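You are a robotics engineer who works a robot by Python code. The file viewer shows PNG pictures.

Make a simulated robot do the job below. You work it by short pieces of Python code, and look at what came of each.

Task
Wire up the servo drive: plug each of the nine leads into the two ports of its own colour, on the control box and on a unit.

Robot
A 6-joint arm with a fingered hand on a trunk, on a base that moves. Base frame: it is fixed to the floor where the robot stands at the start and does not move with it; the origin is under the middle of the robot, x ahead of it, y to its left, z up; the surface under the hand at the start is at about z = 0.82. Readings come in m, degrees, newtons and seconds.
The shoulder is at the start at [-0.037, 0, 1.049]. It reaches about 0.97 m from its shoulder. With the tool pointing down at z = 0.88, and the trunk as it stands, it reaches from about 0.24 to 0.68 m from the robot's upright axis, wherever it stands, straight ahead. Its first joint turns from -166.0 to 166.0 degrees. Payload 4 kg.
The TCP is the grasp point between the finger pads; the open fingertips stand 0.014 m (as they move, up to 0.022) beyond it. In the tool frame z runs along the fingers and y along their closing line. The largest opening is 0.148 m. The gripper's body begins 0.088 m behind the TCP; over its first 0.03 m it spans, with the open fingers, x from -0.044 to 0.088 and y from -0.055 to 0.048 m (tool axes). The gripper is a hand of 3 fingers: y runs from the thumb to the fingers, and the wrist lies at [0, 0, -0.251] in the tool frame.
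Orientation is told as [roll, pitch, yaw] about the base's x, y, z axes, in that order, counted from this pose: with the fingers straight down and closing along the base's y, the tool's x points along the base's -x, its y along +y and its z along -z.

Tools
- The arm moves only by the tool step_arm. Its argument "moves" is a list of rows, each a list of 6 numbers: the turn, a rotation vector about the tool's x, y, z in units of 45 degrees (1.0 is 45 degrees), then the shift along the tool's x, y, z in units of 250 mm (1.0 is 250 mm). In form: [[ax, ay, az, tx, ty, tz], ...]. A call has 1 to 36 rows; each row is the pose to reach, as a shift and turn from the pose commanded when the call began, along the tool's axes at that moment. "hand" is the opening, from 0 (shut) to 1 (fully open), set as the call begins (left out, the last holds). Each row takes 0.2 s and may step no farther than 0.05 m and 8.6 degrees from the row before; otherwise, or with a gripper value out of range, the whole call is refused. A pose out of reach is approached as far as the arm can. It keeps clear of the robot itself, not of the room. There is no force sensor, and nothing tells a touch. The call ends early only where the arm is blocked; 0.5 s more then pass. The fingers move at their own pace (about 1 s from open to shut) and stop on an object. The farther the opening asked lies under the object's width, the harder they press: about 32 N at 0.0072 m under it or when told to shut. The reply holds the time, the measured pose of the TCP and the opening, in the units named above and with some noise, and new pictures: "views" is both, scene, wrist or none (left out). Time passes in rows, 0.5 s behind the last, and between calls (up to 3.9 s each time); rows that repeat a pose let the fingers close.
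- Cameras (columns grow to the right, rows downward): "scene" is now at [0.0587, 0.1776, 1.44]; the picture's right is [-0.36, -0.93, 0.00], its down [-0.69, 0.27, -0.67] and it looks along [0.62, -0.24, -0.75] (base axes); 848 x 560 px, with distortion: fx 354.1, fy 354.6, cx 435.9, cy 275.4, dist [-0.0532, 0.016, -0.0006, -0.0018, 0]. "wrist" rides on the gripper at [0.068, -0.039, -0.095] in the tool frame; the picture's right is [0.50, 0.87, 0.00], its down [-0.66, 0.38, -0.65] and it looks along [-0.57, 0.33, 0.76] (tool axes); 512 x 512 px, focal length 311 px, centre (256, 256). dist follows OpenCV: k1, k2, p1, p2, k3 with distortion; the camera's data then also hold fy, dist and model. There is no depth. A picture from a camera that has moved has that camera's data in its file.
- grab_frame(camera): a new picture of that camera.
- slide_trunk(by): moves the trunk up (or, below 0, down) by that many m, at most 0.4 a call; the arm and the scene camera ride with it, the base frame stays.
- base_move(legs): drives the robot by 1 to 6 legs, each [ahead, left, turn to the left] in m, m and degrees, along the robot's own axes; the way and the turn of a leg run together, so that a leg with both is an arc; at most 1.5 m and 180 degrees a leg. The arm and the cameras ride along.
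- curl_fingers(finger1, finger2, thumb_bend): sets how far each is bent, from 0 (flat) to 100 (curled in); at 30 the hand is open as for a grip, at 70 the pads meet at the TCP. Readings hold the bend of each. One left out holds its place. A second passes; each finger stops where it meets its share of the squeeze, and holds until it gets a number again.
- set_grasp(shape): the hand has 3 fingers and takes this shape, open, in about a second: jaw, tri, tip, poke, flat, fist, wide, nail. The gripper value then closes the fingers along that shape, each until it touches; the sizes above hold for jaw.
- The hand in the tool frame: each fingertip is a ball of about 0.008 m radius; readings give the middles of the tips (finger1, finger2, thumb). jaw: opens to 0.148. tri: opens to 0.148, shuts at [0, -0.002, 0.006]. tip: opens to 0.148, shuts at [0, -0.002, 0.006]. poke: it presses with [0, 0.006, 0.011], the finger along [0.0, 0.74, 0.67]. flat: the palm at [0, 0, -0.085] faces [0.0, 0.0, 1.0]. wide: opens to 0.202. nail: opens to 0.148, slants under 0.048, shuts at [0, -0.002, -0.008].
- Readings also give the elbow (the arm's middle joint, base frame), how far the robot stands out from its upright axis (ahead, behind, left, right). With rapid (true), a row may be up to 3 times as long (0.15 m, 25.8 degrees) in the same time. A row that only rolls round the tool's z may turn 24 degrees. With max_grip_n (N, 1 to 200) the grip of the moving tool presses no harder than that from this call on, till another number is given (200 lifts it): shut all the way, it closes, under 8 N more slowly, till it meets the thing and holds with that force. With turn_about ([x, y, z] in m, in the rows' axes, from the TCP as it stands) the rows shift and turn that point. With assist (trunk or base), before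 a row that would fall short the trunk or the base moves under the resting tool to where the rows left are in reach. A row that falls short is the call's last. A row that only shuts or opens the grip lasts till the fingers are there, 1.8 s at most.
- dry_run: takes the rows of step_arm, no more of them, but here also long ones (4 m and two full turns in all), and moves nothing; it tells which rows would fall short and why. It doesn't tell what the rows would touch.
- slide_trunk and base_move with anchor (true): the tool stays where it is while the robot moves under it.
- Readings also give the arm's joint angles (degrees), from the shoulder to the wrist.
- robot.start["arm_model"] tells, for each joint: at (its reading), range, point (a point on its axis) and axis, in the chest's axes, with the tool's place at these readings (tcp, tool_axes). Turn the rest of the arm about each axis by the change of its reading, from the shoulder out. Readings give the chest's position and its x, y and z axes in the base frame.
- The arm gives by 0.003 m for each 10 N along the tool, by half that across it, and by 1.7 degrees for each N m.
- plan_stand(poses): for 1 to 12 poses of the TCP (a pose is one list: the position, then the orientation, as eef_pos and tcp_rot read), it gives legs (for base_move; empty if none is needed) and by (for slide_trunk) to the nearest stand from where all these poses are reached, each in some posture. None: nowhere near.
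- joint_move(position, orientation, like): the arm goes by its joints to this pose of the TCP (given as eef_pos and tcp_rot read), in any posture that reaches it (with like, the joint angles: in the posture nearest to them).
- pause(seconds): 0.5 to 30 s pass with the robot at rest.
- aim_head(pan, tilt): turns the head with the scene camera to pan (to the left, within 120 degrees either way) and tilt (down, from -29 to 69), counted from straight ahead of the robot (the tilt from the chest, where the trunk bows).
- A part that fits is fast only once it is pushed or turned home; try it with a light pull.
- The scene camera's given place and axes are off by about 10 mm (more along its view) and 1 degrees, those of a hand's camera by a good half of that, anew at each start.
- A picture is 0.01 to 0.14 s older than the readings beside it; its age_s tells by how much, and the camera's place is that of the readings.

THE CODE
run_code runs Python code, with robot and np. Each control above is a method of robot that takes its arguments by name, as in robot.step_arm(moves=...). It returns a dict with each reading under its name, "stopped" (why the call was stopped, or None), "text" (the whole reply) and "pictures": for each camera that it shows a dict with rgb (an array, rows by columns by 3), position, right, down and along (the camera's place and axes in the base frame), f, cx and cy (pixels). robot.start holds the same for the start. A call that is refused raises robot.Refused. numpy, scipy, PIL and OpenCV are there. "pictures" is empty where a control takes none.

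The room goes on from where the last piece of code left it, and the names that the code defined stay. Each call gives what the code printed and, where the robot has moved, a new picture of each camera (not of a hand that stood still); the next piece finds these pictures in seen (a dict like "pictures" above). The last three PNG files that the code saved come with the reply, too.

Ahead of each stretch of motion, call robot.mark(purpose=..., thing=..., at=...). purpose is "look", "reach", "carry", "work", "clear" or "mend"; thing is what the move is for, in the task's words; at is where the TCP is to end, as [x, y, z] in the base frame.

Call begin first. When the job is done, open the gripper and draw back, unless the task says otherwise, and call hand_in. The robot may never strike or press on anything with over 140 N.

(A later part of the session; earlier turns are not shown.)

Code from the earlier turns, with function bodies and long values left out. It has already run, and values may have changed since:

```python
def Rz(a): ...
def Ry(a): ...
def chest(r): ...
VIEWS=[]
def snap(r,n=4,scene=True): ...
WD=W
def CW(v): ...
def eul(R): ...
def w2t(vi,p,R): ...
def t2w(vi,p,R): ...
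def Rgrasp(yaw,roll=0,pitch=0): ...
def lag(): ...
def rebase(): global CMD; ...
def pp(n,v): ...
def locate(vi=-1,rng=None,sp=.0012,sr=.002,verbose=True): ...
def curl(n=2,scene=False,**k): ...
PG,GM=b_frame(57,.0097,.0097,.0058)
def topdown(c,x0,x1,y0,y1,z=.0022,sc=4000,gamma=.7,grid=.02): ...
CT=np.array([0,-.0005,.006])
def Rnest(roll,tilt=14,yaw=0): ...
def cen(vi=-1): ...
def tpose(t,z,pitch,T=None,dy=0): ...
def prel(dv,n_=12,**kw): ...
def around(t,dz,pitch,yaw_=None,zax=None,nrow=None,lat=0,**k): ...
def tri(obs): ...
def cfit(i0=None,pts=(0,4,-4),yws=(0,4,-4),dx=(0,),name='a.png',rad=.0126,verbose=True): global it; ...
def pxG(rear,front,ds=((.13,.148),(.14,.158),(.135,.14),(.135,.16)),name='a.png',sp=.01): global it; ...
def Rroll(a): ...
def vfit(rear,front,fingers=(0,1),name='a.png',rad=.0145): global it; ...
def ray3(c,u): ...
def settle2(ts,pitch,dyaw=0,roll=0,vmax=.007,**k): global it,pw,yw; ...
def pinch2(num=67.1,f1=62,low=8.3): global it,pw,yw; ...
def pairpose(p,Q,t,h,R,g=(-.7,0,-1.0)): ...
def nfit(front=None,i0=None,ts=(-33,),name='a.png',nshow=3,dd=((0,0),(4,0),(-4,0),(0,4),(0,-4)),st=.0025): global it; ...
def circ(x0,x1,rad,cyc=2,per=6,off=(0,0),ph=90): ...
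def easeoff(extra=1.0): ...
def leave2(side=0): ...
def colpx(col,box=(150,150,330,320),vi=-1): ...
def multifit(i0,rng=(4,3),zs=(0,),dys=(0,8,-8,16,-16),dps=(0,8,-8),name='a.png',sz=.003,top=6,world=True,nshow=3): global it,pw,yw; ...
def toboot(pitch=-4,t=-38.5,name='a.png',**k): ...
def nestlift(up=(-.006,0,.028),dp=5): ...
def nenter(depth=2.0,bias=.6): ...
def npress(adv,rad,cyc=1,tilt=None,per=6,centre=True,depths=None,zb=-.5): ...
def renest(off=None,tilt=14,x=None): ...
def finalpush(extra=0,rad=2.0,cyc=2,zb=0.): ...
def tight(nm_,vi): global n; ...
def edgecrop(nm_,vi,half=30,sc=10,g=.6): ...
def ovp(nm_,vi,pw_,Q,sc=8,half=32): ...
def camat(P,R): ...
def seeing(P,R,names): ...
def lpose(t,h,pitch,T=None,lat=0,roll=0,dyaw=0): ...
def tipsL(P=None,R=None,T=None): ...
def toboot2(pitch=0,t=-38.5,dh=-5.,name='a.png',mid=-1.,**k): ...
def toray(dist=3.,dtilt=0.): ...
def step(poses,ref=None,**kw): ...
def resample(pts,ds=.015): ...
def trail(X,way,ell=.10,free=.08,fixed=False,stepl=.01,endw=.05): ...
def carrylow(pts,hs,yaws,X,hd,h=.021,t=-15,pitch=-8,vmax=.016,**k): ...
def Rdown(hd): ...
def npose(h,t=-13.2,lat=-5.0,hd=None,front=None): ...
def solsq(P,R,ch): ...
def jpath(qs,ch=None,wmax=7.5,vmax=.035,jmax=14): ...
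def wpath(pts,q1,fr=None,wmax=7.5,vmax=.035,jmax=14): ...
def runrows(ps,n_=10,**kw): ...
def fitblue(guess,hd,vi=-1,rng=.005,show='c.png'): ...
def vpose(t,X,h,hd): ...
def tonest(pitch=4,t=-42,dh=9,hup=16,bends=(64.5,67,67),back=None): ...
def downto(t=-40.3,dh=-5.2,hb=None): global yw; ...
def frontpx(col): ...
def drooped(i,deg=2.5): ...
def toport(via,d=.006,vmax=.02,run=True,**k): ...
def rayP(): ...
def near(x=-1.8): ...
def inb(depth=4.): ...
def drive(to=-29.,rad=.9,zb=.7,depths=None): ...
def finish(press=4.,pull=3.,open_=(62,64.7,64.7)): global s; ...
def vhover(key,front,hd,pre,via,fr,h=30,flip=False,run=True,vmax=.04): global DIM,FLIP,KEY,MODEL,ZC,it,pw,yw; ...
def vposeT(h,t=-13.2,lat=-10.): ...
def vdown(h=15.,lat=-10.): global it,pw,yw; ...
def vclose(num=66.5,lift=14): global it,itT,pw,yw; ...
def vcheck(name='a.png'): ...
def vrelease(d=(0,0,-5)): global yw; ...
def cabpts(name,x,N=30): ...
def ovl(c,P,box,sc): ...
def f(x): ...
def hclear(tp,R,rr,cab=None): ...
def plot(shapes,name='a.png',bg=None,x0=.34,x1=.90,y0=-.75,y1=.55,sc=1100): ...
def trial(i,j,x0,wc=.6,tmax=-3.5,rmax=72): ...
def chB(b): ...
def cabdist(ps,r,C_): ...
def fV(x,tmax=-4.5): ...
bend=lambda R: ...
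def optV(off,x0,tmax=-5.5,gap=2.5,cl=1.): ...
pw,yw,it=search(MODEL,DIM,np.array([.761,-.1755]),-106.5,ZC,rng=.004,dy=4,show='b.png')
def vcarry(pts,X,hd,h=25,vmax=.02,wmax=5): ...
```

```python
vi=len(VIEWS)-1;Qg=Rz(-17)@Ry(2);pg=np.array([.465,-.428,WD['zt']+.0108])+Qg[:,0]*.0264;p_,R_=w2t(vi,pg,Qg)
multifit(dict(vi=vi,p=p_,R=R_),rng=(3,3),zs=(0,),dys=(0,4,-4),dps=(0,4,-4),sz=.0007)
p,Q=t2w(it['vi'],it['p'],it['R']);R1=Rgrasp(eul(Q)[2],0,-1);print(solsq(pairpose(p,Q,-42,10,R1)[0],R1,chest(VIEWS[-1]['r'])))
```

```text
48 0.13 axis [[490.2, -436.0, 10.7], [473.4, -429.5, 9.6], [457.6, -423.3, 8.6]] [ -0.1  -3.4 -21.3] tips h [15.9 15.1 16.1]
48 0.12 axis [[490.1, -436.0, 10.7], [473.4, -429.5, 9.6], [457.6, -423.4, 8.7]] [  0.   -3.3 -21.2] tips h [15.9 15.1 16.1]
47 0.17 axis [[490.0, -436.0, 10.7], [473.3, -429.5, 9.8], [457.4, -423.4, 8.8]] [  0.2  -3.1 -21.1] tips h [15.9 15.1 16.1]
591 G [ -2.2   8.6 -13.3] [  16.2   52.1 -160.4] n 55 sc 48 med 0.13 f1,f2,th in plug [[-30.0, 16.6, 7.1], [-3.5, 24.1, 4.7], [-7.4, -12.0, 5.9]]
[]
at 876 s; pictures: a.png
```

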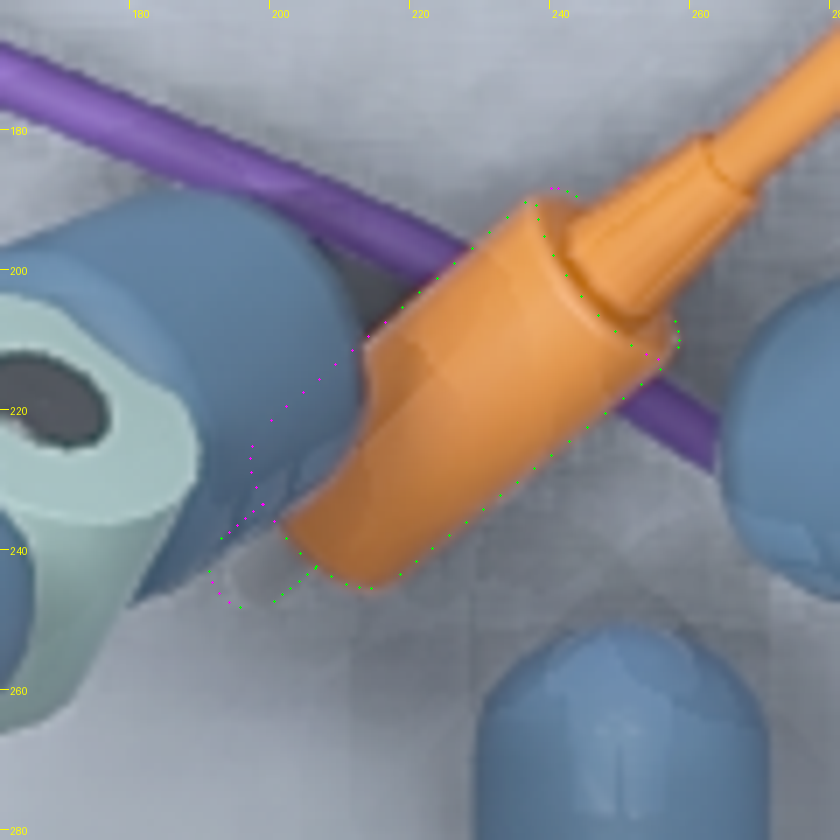

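```python
r=VIEWS[-1]['r'];ch0=chest(r);b0=np.array(r['robot x, y, heading']);Pn=pairpose(p,Q,-42,10,R1)[0]
for b in [(.06,-.2),(.04,-.2),(.02,-.2),(.04,-.17),(.04,-.23)]:
    ch=chB(np.array([*b,-.2]));print(b)
    f=lambda P,R,sg:[q.round(0).tolist() for q in solsq(P,R,ch) if q[4]*sg>0]
    R=Rnest(-3,10);print('  nest',f(Pn,R1,-1),'lift',f(Pn+[0,0,.03],Rgrasp(-21,0,5),-1),'Upink',f(pp('Upink',(-27,0,0))+R@(PG-CT),R,-1),'Uor',f(pp('Uorange',(-27,0,0))+R@(PG-CT),R,-1),'vise L',f(np.array([.715,-.15,.835]),Rdown(55),1))
```

```text
(0.06, -0.2)
  nest [[31.0, 40.0, 144.0, -11.0, -68.0, 63.0]] lift [] Upink [[32.0, 72.0, 55.0, -50.0, -49.0, 94.0]] Uor [[26.0, 65.0, 72.0, -37.0, -52.0, 81.0]] vise L [[-5.0, 59.0, 47.0, -1.0, 65.0, 40.0]]
(0.04, -0.2)
  nest [[29.0, 39.0, 142.0, -9.0, -65.0, 63.0]] lift [[29.0, 38.0, 144.0, -10.0, -73.0, 63.0]] Upink [[31.0, 75.0, 48.0, -52.0, -45.0, 98.0]] Uor [[25.0, 67.0, 66.0, -38.0, -49.0, 83.0]] vise L [[-4.0, 66.0, 33.0, -1.0, 72.0, 39.0]]
(0.02, -0.2)
  nest [[27.0, 39.0, 139.0, -8.0, -62.0, 64.0]] lift [[28.0, 38.0, 142.0, -8.0, -70.0, 63.0]] Upink [[30.0, 80.0, 38.0, -56.0, -41.0, 104.0]] Uor [[24.0, 70.0, 59.0, -40.0, -45.0, 86.0]] vise L []
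(0.04, -0.17)
  nest [[33.0, 39.0, 139.0, -14.0, -63.0, 64.0]] lift [[34.0, 38.0, 142.0, -15.0, -70.0, 63.0]] Upink [[33.0, 80.0, 38.0, -59.0, -44.0, 106.0]] Uor [[27.0, 69.0, 61.0, -43.0, -48.0, 88.0]] vise L [[-2.0, 65.0, 35.0, -0.0, 71.0, 37.0]]
(0.04, -0.23)
  nest [[23.0, 39.0, 144.0, -4.0, -67.0, 63.0]] lift [[24.0, 38.0, 147.0, -4.0, -75.0, 63.0]] Upink [[29.0, 72.0, 55.0, -47.0, -46.0, 92.0]] Uor [[22.0, 66.0, 70.0, -34.0, -50.0, 80.0]] vise L [[-7.0, 67.0, 31.0, -1.0, 73.0, 42.0]]
at 876 s; pictures: none, as the robot has not moved
```

```python
robot.mark(purpose='reach',thing='orange lead plug',at=[.451,-.421,.832]);itW=dict(it);rebase()
prel([(0,-.5,2),(0,-1,7),(0,-1,16),(0,-1,24),(0,-1,28)],n_=1)
r=robot.base_move(legs=[[-.048,0,0]]);print(r['stopped'],r['robot x, y, heading']);v=snap(r,10,False);locate(verbose=False)
topdown(CW(VIEWS[-1]),.40,.53,-.50,-.36,z=.009,sc=6000,grid=.01).save('b.png')
```

```text
moved [ 1.2 -2.8 29.4] asked [ 0 -1 28] h [45.9 44.8 45.2]
None [0.0411, -0.1997, -0.3]
at 879 s; pictures: scene, wrist, b.png
```

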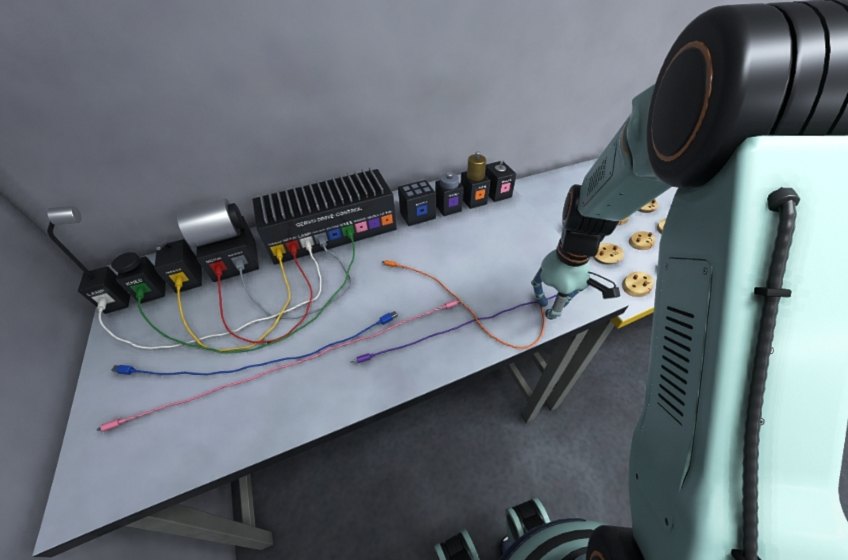

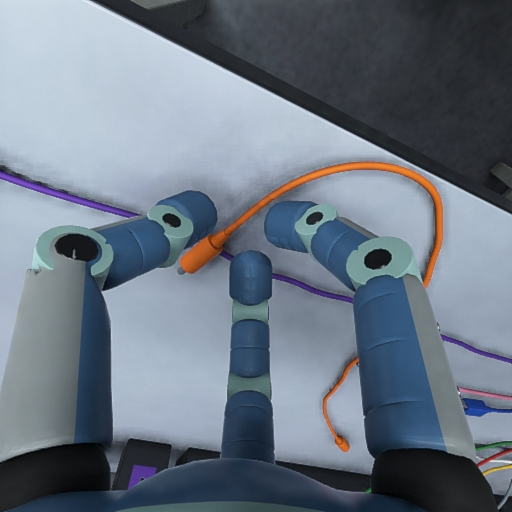

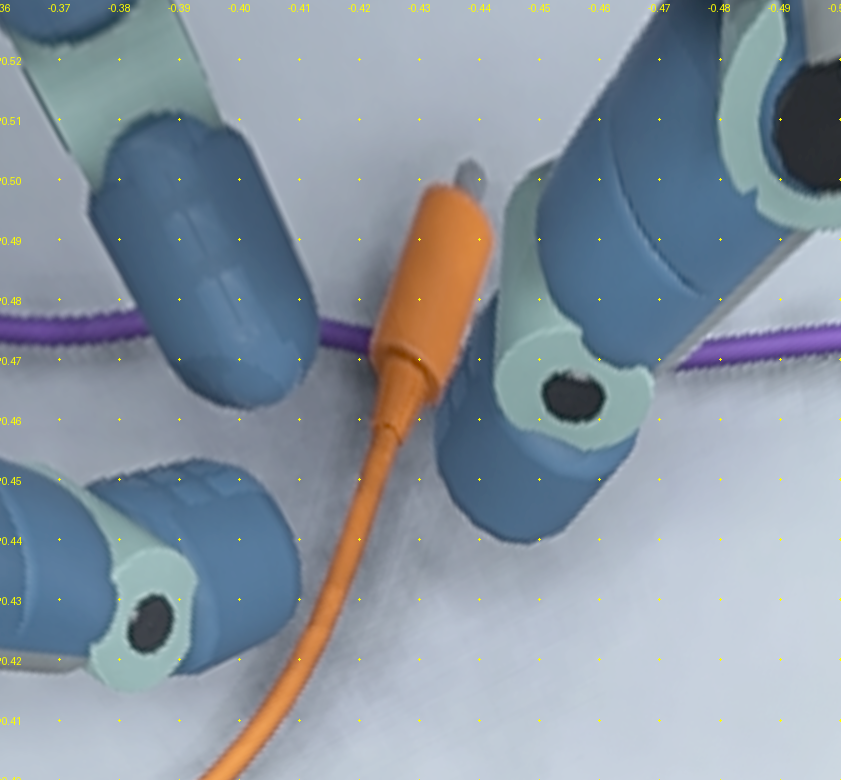

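```python
multifit(itW,rng=(3,3),dys=(0,4,-4),dps=(0,4,-4),sz=.0008,nshow=1,name=None);tonest(pitch=-1,t=-42,dh=10,hup=3)
```

```text
57 0.23 axis [[492.8, -436.1, 9.1], [475.8, -430.3, 9.1], [459.7, -424.7, 9.2]] [ -0.1   0.1 -19. ] tips h [45.6 44.5 44.9]
593 G [  0.8 -22.4 -65.4] [  20.5   54.7 -154.9] n 72 sc 57 med 0.23 f1,f2,th in plug [[-77.3, -3.1, 36.4], [-53.1, 3.4, 35.2], [-56.2, -31.3, 35.6]]
27 rows; q min [  25.   21.  110.  -14.  -63. -120.] max [ 31.  37. 141.   7.  35.  64.]
clearance mm: {'table': (6.1, 'thtip', 26)}
miss [ 1.6  0.4 -0.1] [ 0.  -0.1 -0.1] [30.5, 37.2, 0.0, 141.3, -13.2, -62.9, 63.4] fingers [66.0, 66.0, 61.0] 0.0205 [[12.4, 8.0, 5.3], [-12.6, 7.6, 6.5], [-0.2, -24.9, 6.0]]
locate 595 {} [0. 0. 0.] [0. 0. 0.] None
bend [64.0, 67.0, 67.0] tips [[13.6, 0.2, 19.1], [-1.3, -12.7, -1.7], [-1.0, 12.7, -2.0]] lag [ 1.6  0.3 -0.2]
60 0.17 axis [[492.3, -438.4, 8.5], [475.4, -432.3, 8.4], [459.4, -426.5, 8.3]] [ -0.1  -0.3 -19.9] tips h [39.4 18.9 18.5]
60 0.17 axis [[492.3, -438.4, 8.5], [475.4, -432.3, 8.5], [459.4, -426.5, 8.4]] [ -0.1  -0.3 -19.9] tips h [39.4 18.9 18.5]
60 0.17 axis [[492.3, -438.4, 8.6], [475.4, -432.2, 8.5], [459.4, -426.4, 8.4]] [ -0.1  -0.2 -19.9] tips h [39.4 18.9 18.5]
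595 G [ 40.3  -3.2 -11.4] [-0.  -1.2 -0.9] n 68 sc 60 med 0.17 f1,f2,th in plug [[-26.1, 3.0, 31.0], [-41.2, -10.1, 10.5], [-41.4, 15.3, 10.3]]
at 886 s; pictures: scene, wrist, a.png
```

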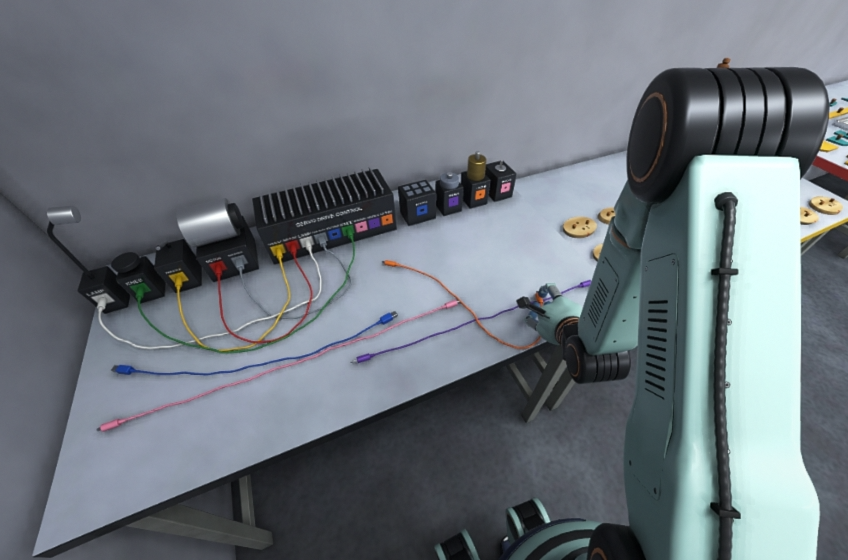

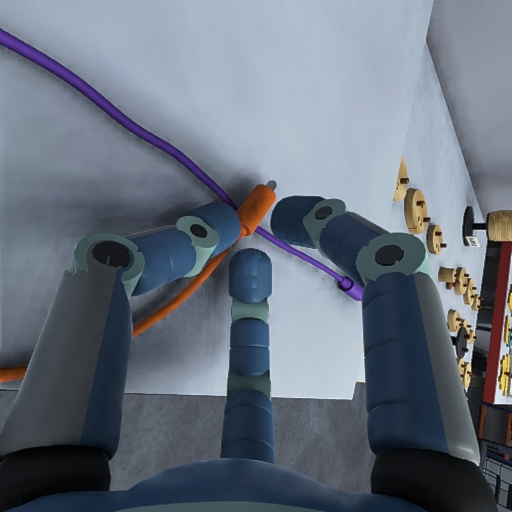

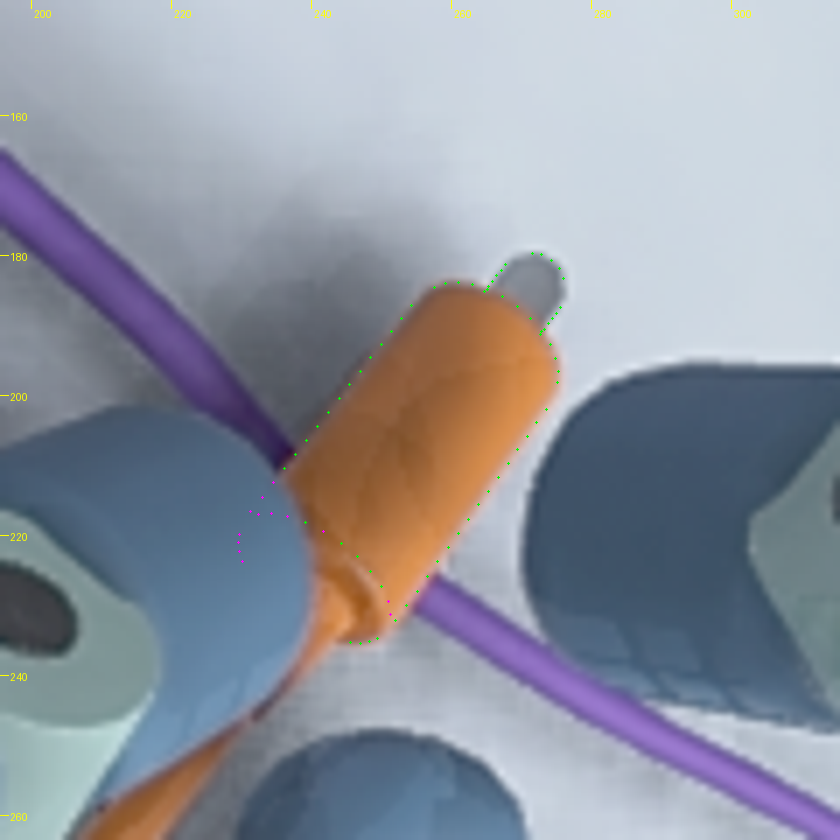

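```python
downto(t=-40.,dh=-3.5,hb=10)
```

```text
moved [  0.   -2.5 -11.1] asked [  0.7  -1.9 -10.1] h [28.2  7.8  7.3]
51 0.18 axis [[492.2, -437.7, 8.8], [475.3, -431.6, 8.5], [459.3, -425.8, 8.3]] [ -0.1  -0.8 -19.9] tips h [28.2  7.8  7.3]
51 0.16 axis [[492.2, -437.8, 8.7], [475.3, -431.6, 8.5], [459.3, -425.8, 8.3]] [ -0.1  -0.7 -19.9] tips h [28.2  7.8  7.3]
596 G [39.8 -0.1  0.1] [ 0.1 -1.8 -0.9] n 64 sc 51 med 0.18 f1,f2,th in plug [[-25.6, -0.1, 19.8], [-40.9, -13.2, -0.5], [-41.2, 11.0, -0.9]]
at 887 s; pictures: scene, wrist, a.png
```

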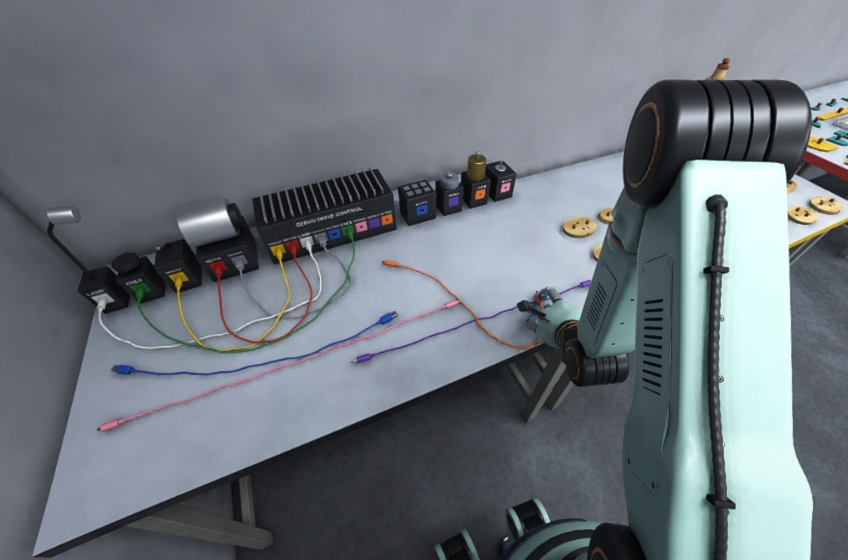

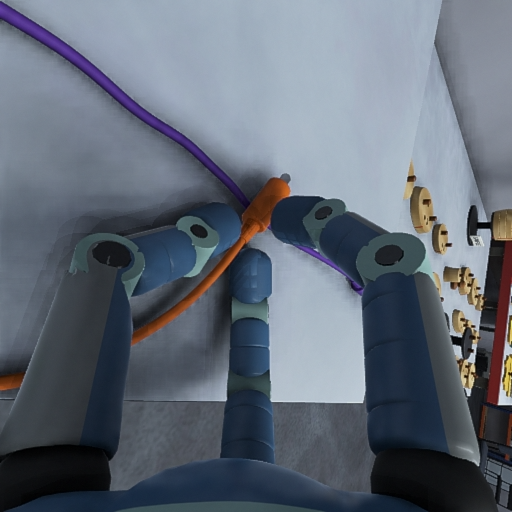

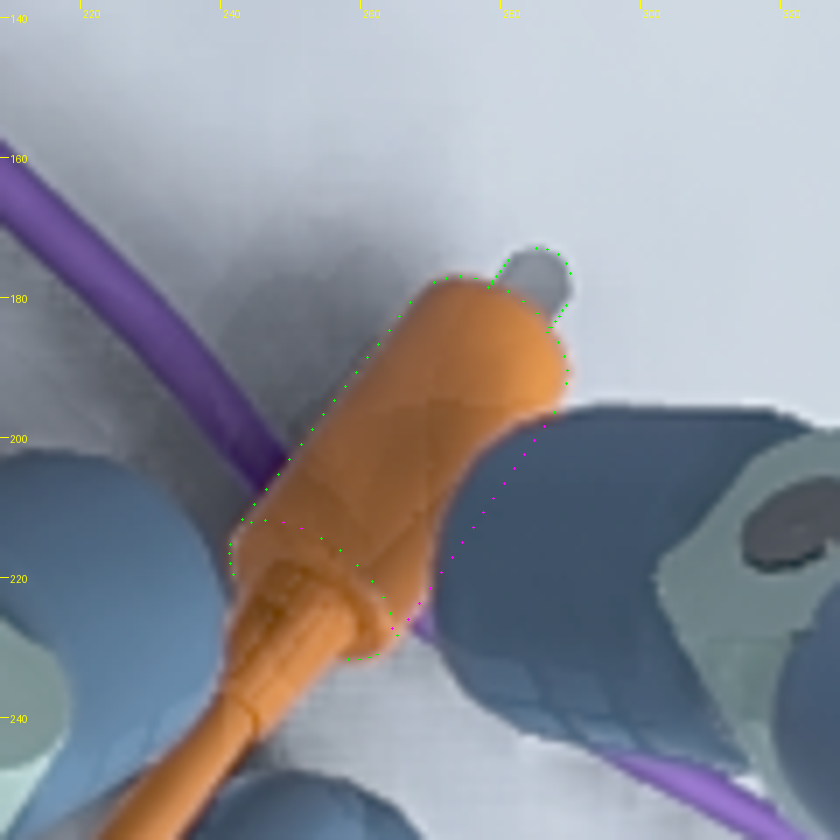

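```python
prel([(0,.8,-1.6)],n_=1);print(lag(),VIEWS[-1]['r']['fingertips'])
n='Uorange';ACTIVE=[n];nestlift(up=(.002,0,.026),dp=6)
```

```text
moved [-0.3  0.3 -0.4] asked [ 0.   0.8 -1.6] h [27.9  7.4  8. ]
[-1.3 -0.6  0.2] [[0.0162, 0.0091, 0.0068], [-0.0124, 0.0075, 0.0056], [0.0001, -0.0119, 0.0061]]
locate 598 {} [0. 0. 0.] [0. 0. 0.] None
bend [70.0, 69.0, 70.0] tips [[7.9, -0.4, 10.5], [0.6, -8.1, 0.1], [1.1, 8.6, -0.7]] lag [-0.9 -0.9 -1.1]
clearance mm: {'table': (1.2, 'thtip', 0)}
5 rows; q min [ 31.  38. 140. -13. -72.  62.] max [ 31.  39. 142. -13. -64.  63.] err 0.0
locate 599 {} [0. 0. 0.] [0. 0. 0.] None
miss mm [-0.5  0.6  0.2] deg [ 0.3  0.2 -0.1] lag [-0.5  0.6  0.2] bend [70.0, 69.0, 70.0] tips [[7.9, -0.4, 10.5], [2.1, -8.7, -0.3], [1.1, 8.6, -0.7]]
at 890 s; pictures: scene, wrist, b.png, a.png
```

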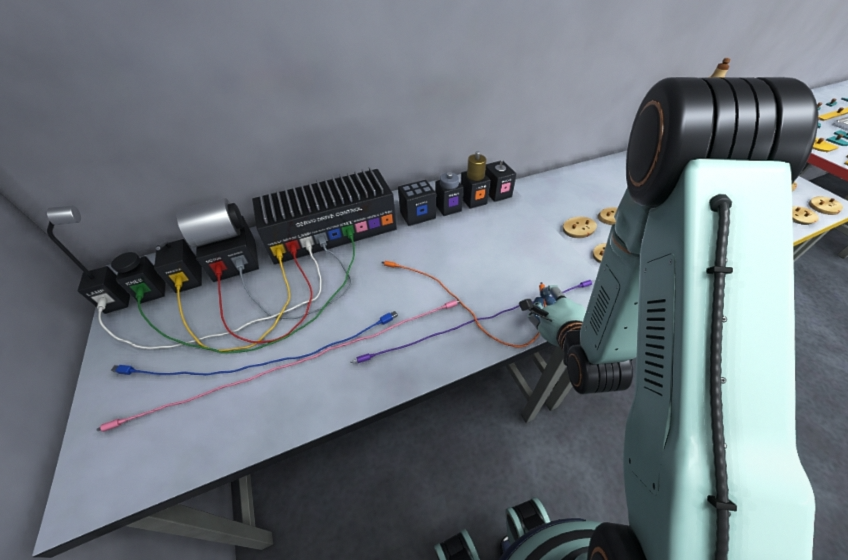

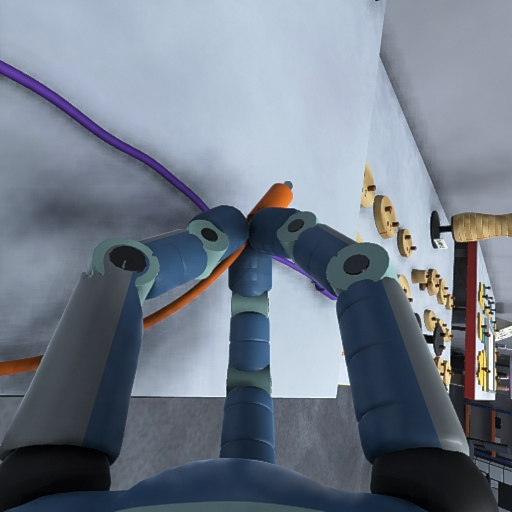

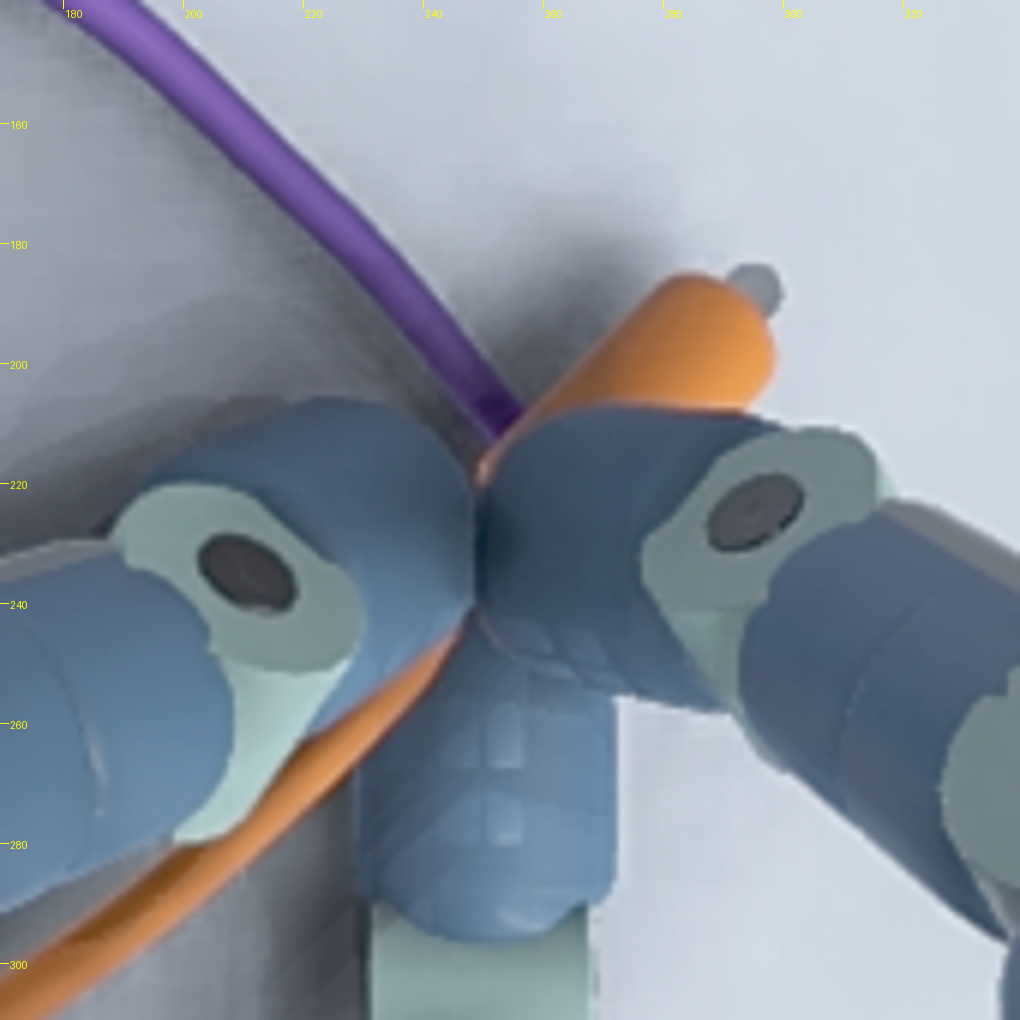

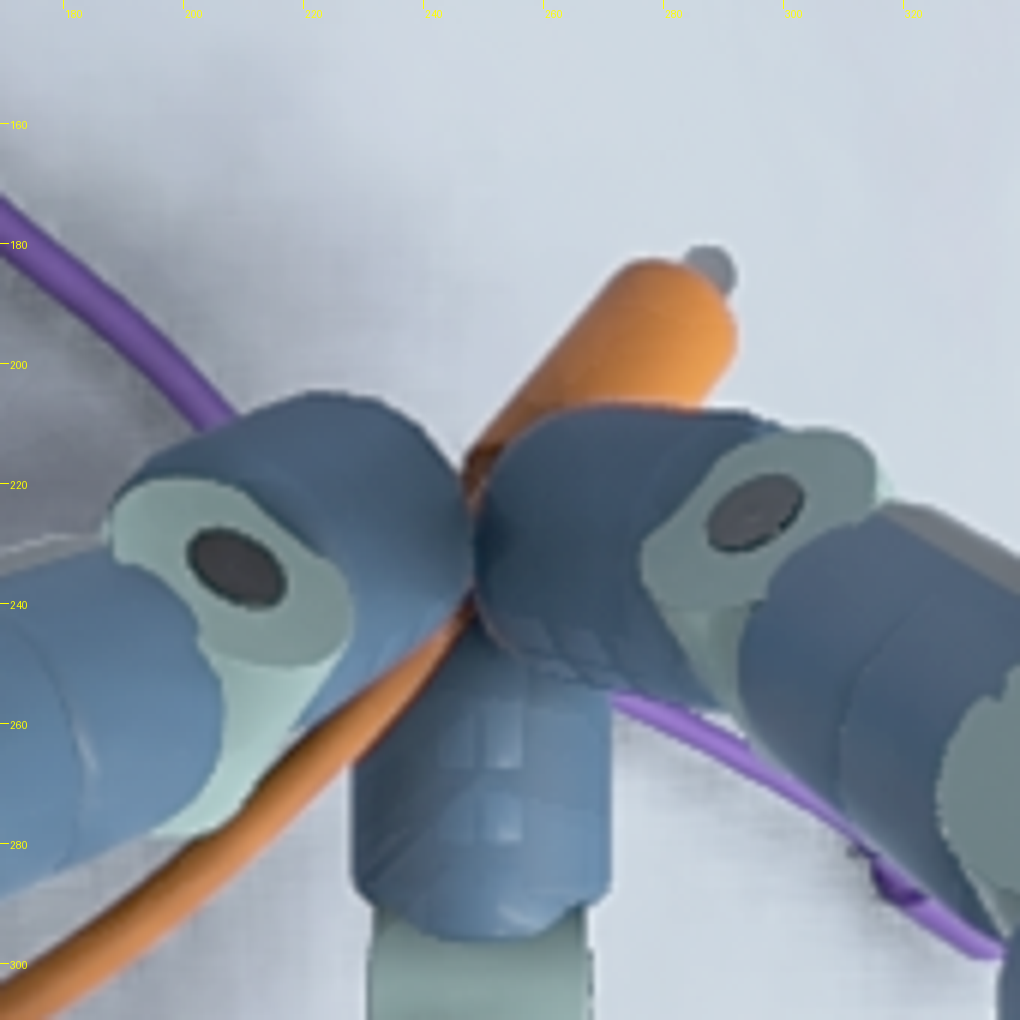

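```python
e=nfit((281,194),ts=(-35,-37,-39,-41))
```

```text
599 G [39.4 -3.9 -0.1] [ 0.1  4.4 -6.4] n 52 sc 46 med 0.12 f1,f2,th in plug [[-32.4, -0.0, 8.1], [-36.4, -9.0, -3.0], [-39.3, 8.1, -3.7]]
599 G [39.3 -3.8  0. ] [-0.   4.4 -6.4] n 52 sc 46 med 0.13 f1,f2,th in plug [[-32.3, -0.1, 8.0], [-36.3, -9.0, -3.1], [-39.2, 8.1, -3.7]]
599 G [39.5 -4.  -0.2] [ 0.3  4.5 -6.5] n 52 sc 46 med 0.12 f1,f2,th in plug [[-32.6, 0.0, 8.2], [-36.5, -8.9, -2.9], [-39.5, 8.1, -3.6]]
tip vs Uorange (in, left, up) mm [-343.91   29.12   -7.86] angles [  0.6  -0.3 -28.2]
at 890 s; pictures: a.png
```

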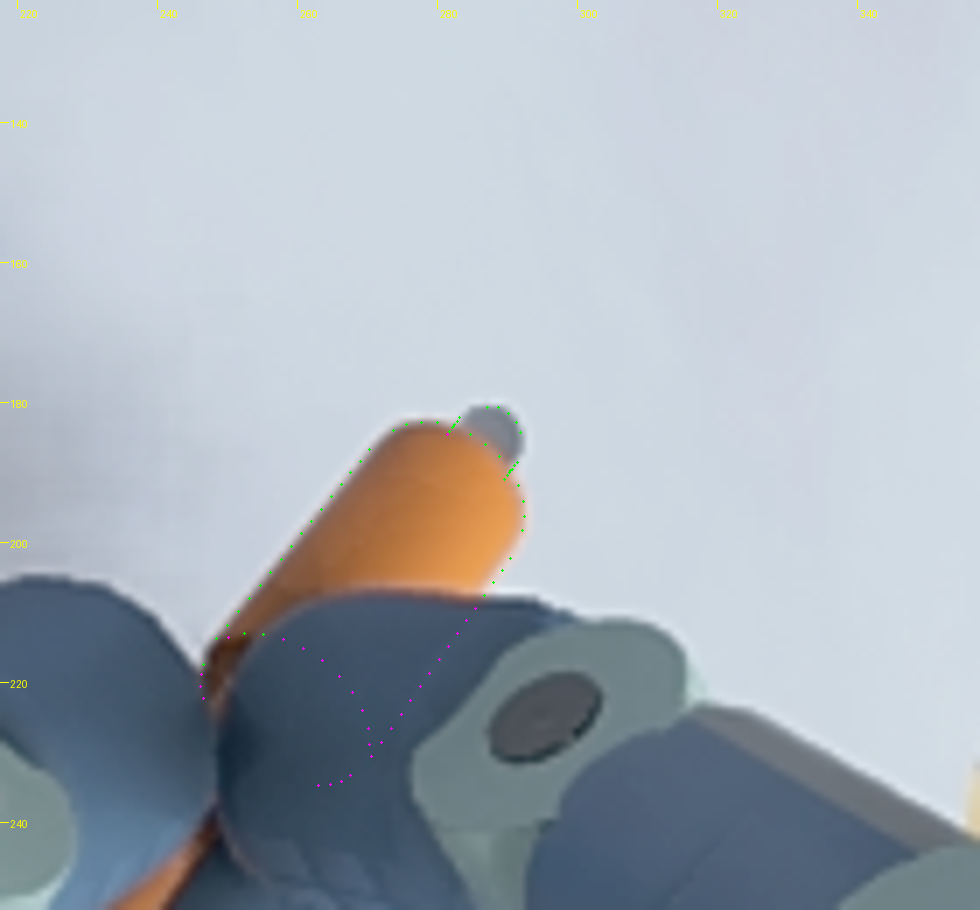

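```python
ROLL=-3;via=[((.52,-.432,.872),.25),((.66,-.452,.882),.7)]
toport(via,d=.012,run=False);e=toport(via,d=.012,vmax=.022);print(cen(),VIEWS[-1]['r']['bend'])
```

```text
clearance mm: {}
19 rows; q min [ 27.  37.  70. -64. -71.  63.] max [ 31.  59. 142. -14. -37. 102.] err 0.0
clearance mm: {}
18 rows; q min [ 27.  37.  70. -64. -71.  63.] max [ 31.  59. 142. -14. -37. 102.] err 0.0
locate 600 {'Uorange': 28, 'Upurple': 16} [ 1.43  1.15 -0.38] [ 0.05 -0.   -0.01] 0.07
miss mm [ 2.9 -1.5  0.8] deg [ 0.3 -0.   0.1] lag [ 2.9 -1.5  0.8] bend [70.0, 69.0, 70.0] tips [[7.9, -0.4, 10.5], [0.4, -9.0, -1.2], [1.1, 8.6, -0.7]]
600 G [38.8 -2.7  0.1] [ 0.2  3.4 -5.7] n 48 sc 41 med 0.17 f1,f2,th in plug [[-31.5, -0.7, 8.5], [-37.4, -10.1, -3.5], [-38.5, 7.5, -3.1]]
600 G [38.8 -2.7  0.1] [ 0.2  3.4 -5.7] n 48 sc 41 med 0.17 f1,f2,th in plug [[-31.5, -0.7, 8.5], [-37.4, -10.1, -3.5], [-38.5, 7.5, -3.1]]
tip vs Uorange (in, left, up) mm [-9.88 -0.08  3.05] angles [-2.2 -3.5  1. ]
[-54.3  -1.9   1. ] [70.0, 69.0, 70.0]
at 895 s; pictures: scene, wrist, a.png
```

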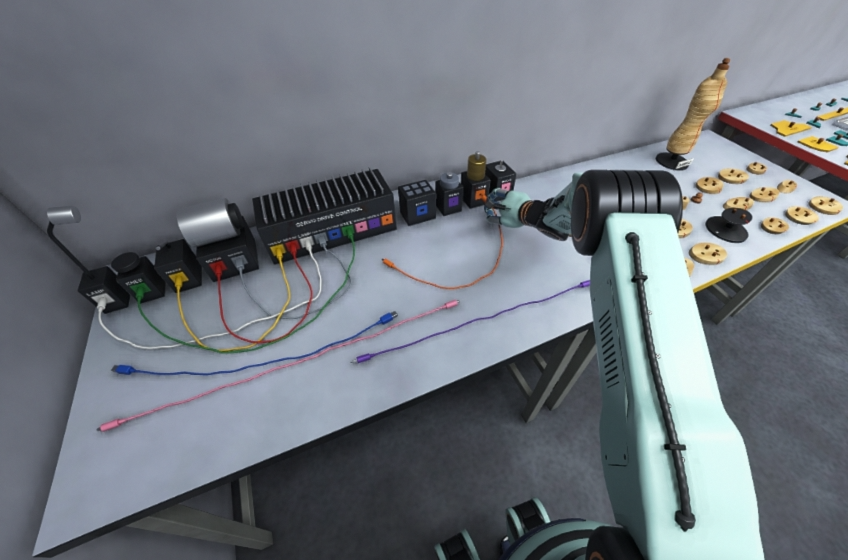

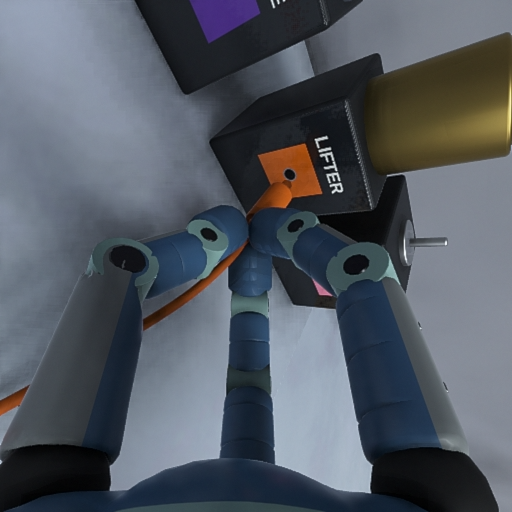

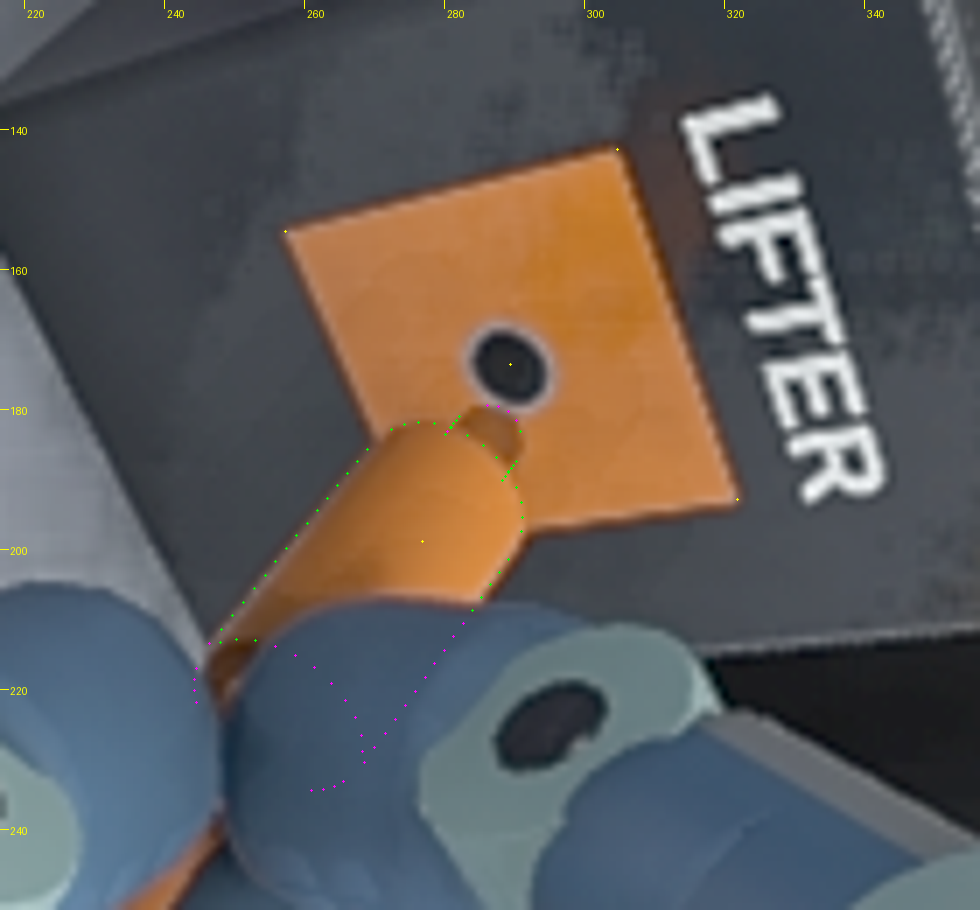

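```python
e=nfit(nshow=1,st=.004,name=None);e=near(-2.5)
```

```text
600 G [38.7 -2.7  0.2] [ 0.2  3.4 -5.7] n 48 sc 41 med 0.18 f1,f2,th in plug [[-31.4, -0.8, 8.5], [-37.3, -10.1, -3.6], [-38.4, 7.5, -3.2]]
tip vs Uorange (in, left, up) mm [-9.95 -0.04  3.11] angles [-2.3 -3.6  1. ]
locate 601 {'Uorange': 28, 'Upurple': 18, 'Upink': 4} [ 2.44 -0.58  0.63] [ 0.03 -0.01  0.1 ] 0.13
moved [ 7.68  1.68 -1.99] asked [ 7.45  0.75 -2.17] lag [0.2 0.9 0.2] tips [[7.9, -0.4, 10.5], [1.2, -6.9, -0.7], [1.1, 8.6, -0.7]]
601 G [38.4 -3.1  0.5] [ 0.1  3.2 -6.9] n 36 sc 32 med 0.1 f1,f2,th in plug [[-31.1, -1.0, 8.3], [-36.4, -8.3, -3.2], [-38.3, 7.1, -3.3]]
tip vs Uorange (in, left, up) mm [-2.57  1.16  1.48] angles [-2.3 -3.9 -0.1]
off the ray [ 0.   -0.17 -0.17] ring [-46.5   0.5  -0.9] [70.0, 69.0, 70.0]
at 896 s; pictures: scene, wrist, a.png
```

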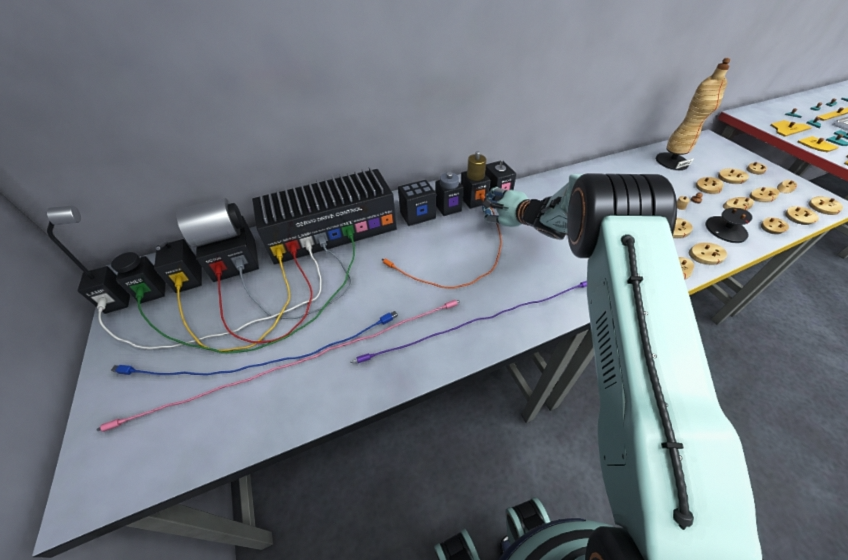

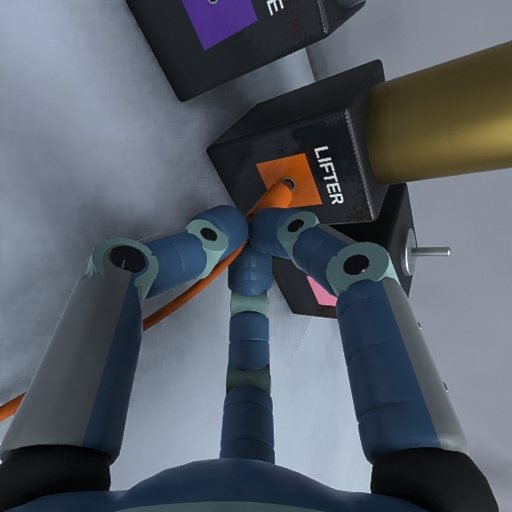

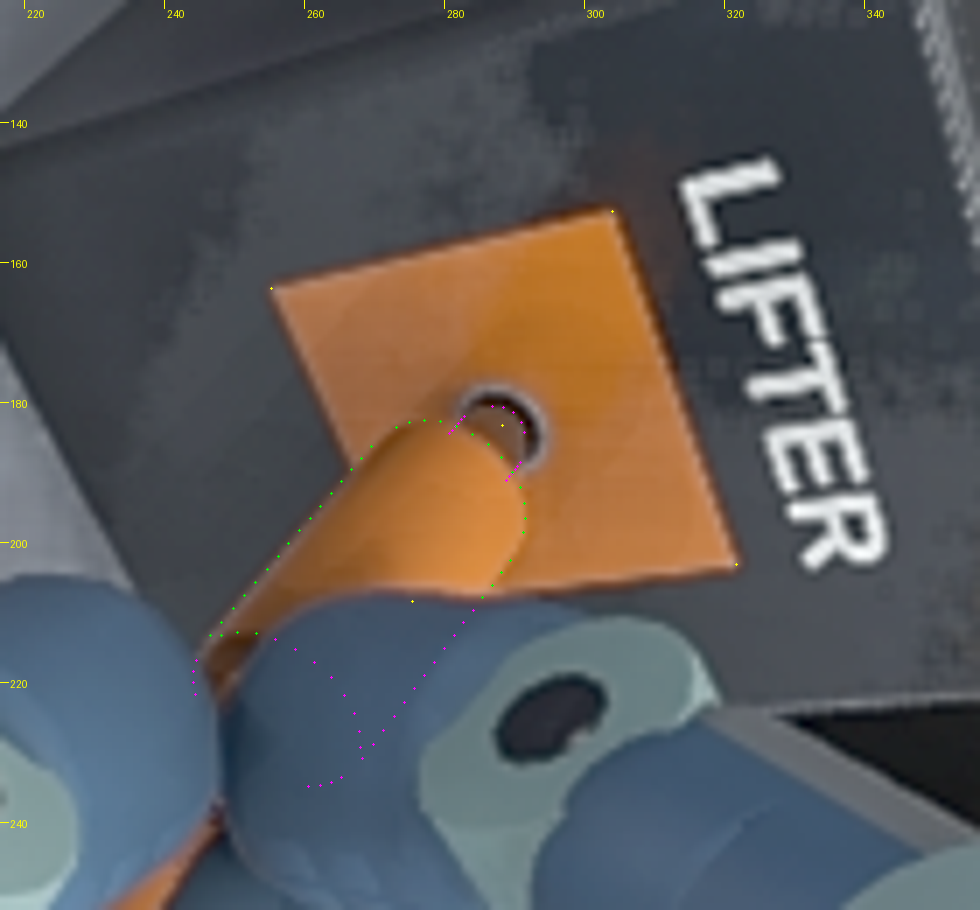

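```python
e=inb(2.5)
```

```text
locate 602 {'Uorange': 27, 'Upurple': 19, 'Upink': 4} [ 1.01 -0.61  1.37] [0.02 0.06 0.01] 0.06
moved [ 3.36  0.1  -0.75] asked [ 5.07 -0.89 -0.41] lag [-1.7  1.  -0.3] tips [[5.5, 2.7, 11.5], [-0.9, -6.3, 0.4], [-0.9, 8.0, 1.2]]
602 G [36.2 -2.3  2.6] [ 0.1  2.5 -6.8] n 32 sc 29 med 0.07 f1,f2,th in plug [[-31.4, 1.3, 7.6], [-36.2, -8.4, -3.7], [-38.0, 5.8, -3.0]]
tip vs Uorange (in, left, up) mm [-1.73  1.79  2.58] angles [-2.2 -4.5 -0.1]
ring [-45.6   1.4  -0.5] [70.0, 70.0, 68.0]
at 897 s; pictures: scene, wrist, a.png
```

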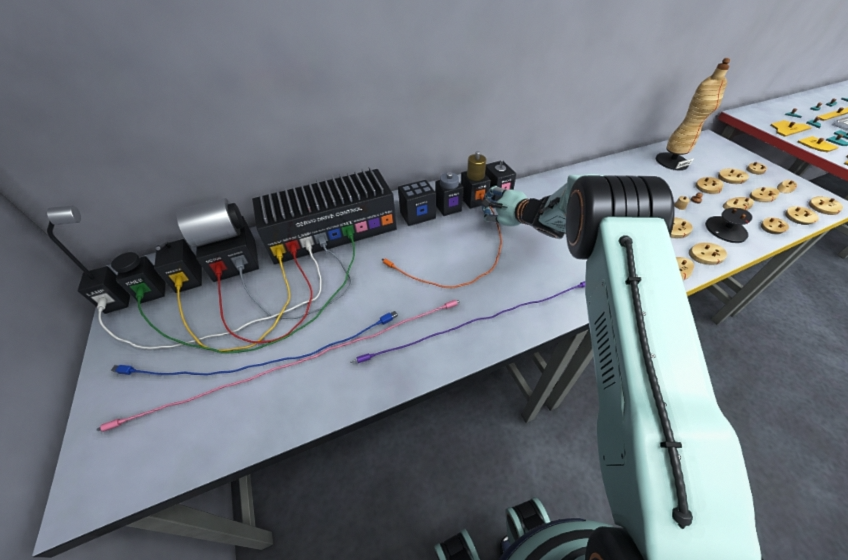

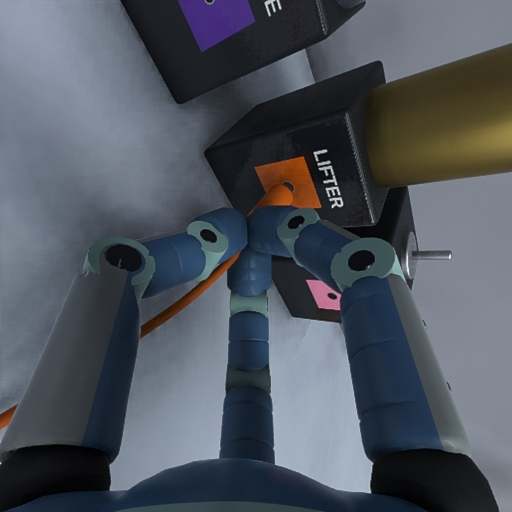

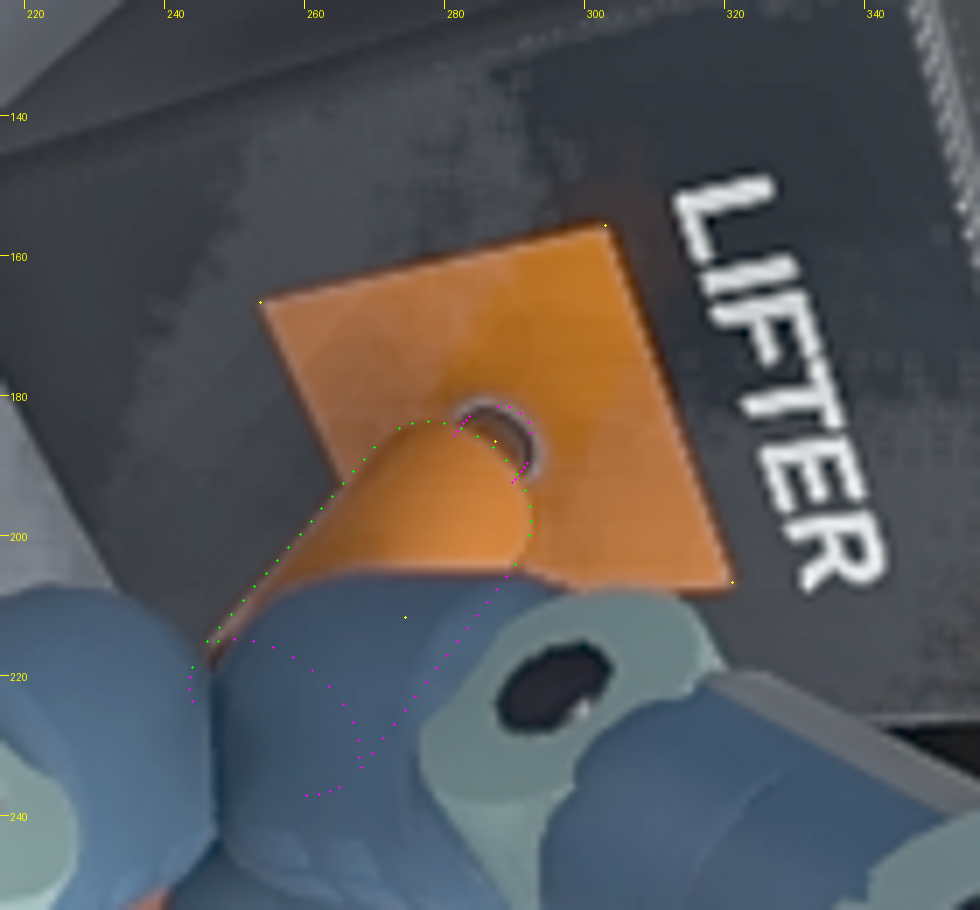

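```python
npress(5,.9,cyc=2,tilt=19,zb=.6,depths=[2,4,6])
```

```text
centre [-45.6   1.4  -0.5] turn [ 0.7 -7.3 -5.1]
clearance mm: {}
locate 603 {'Uorange': 29, 'Upurple': 19, 'Upink': 15} [0.89 0.19 1.41] [ 0.06  0.08 -0.05] 0.11
bend [69.0, 69.0, 70.0] lag [-3.5  1.2  1.9] tips [[-37.6, -1.0, 11.8], [-40.6, -10.3, 0.7], [-42.0, 4.7, -0.6]] hand [ -3.2 -13.7   2. ]
[-40.1  -2.2   4. ]
at 900 s; pictures: scene, wrist, a.png
```

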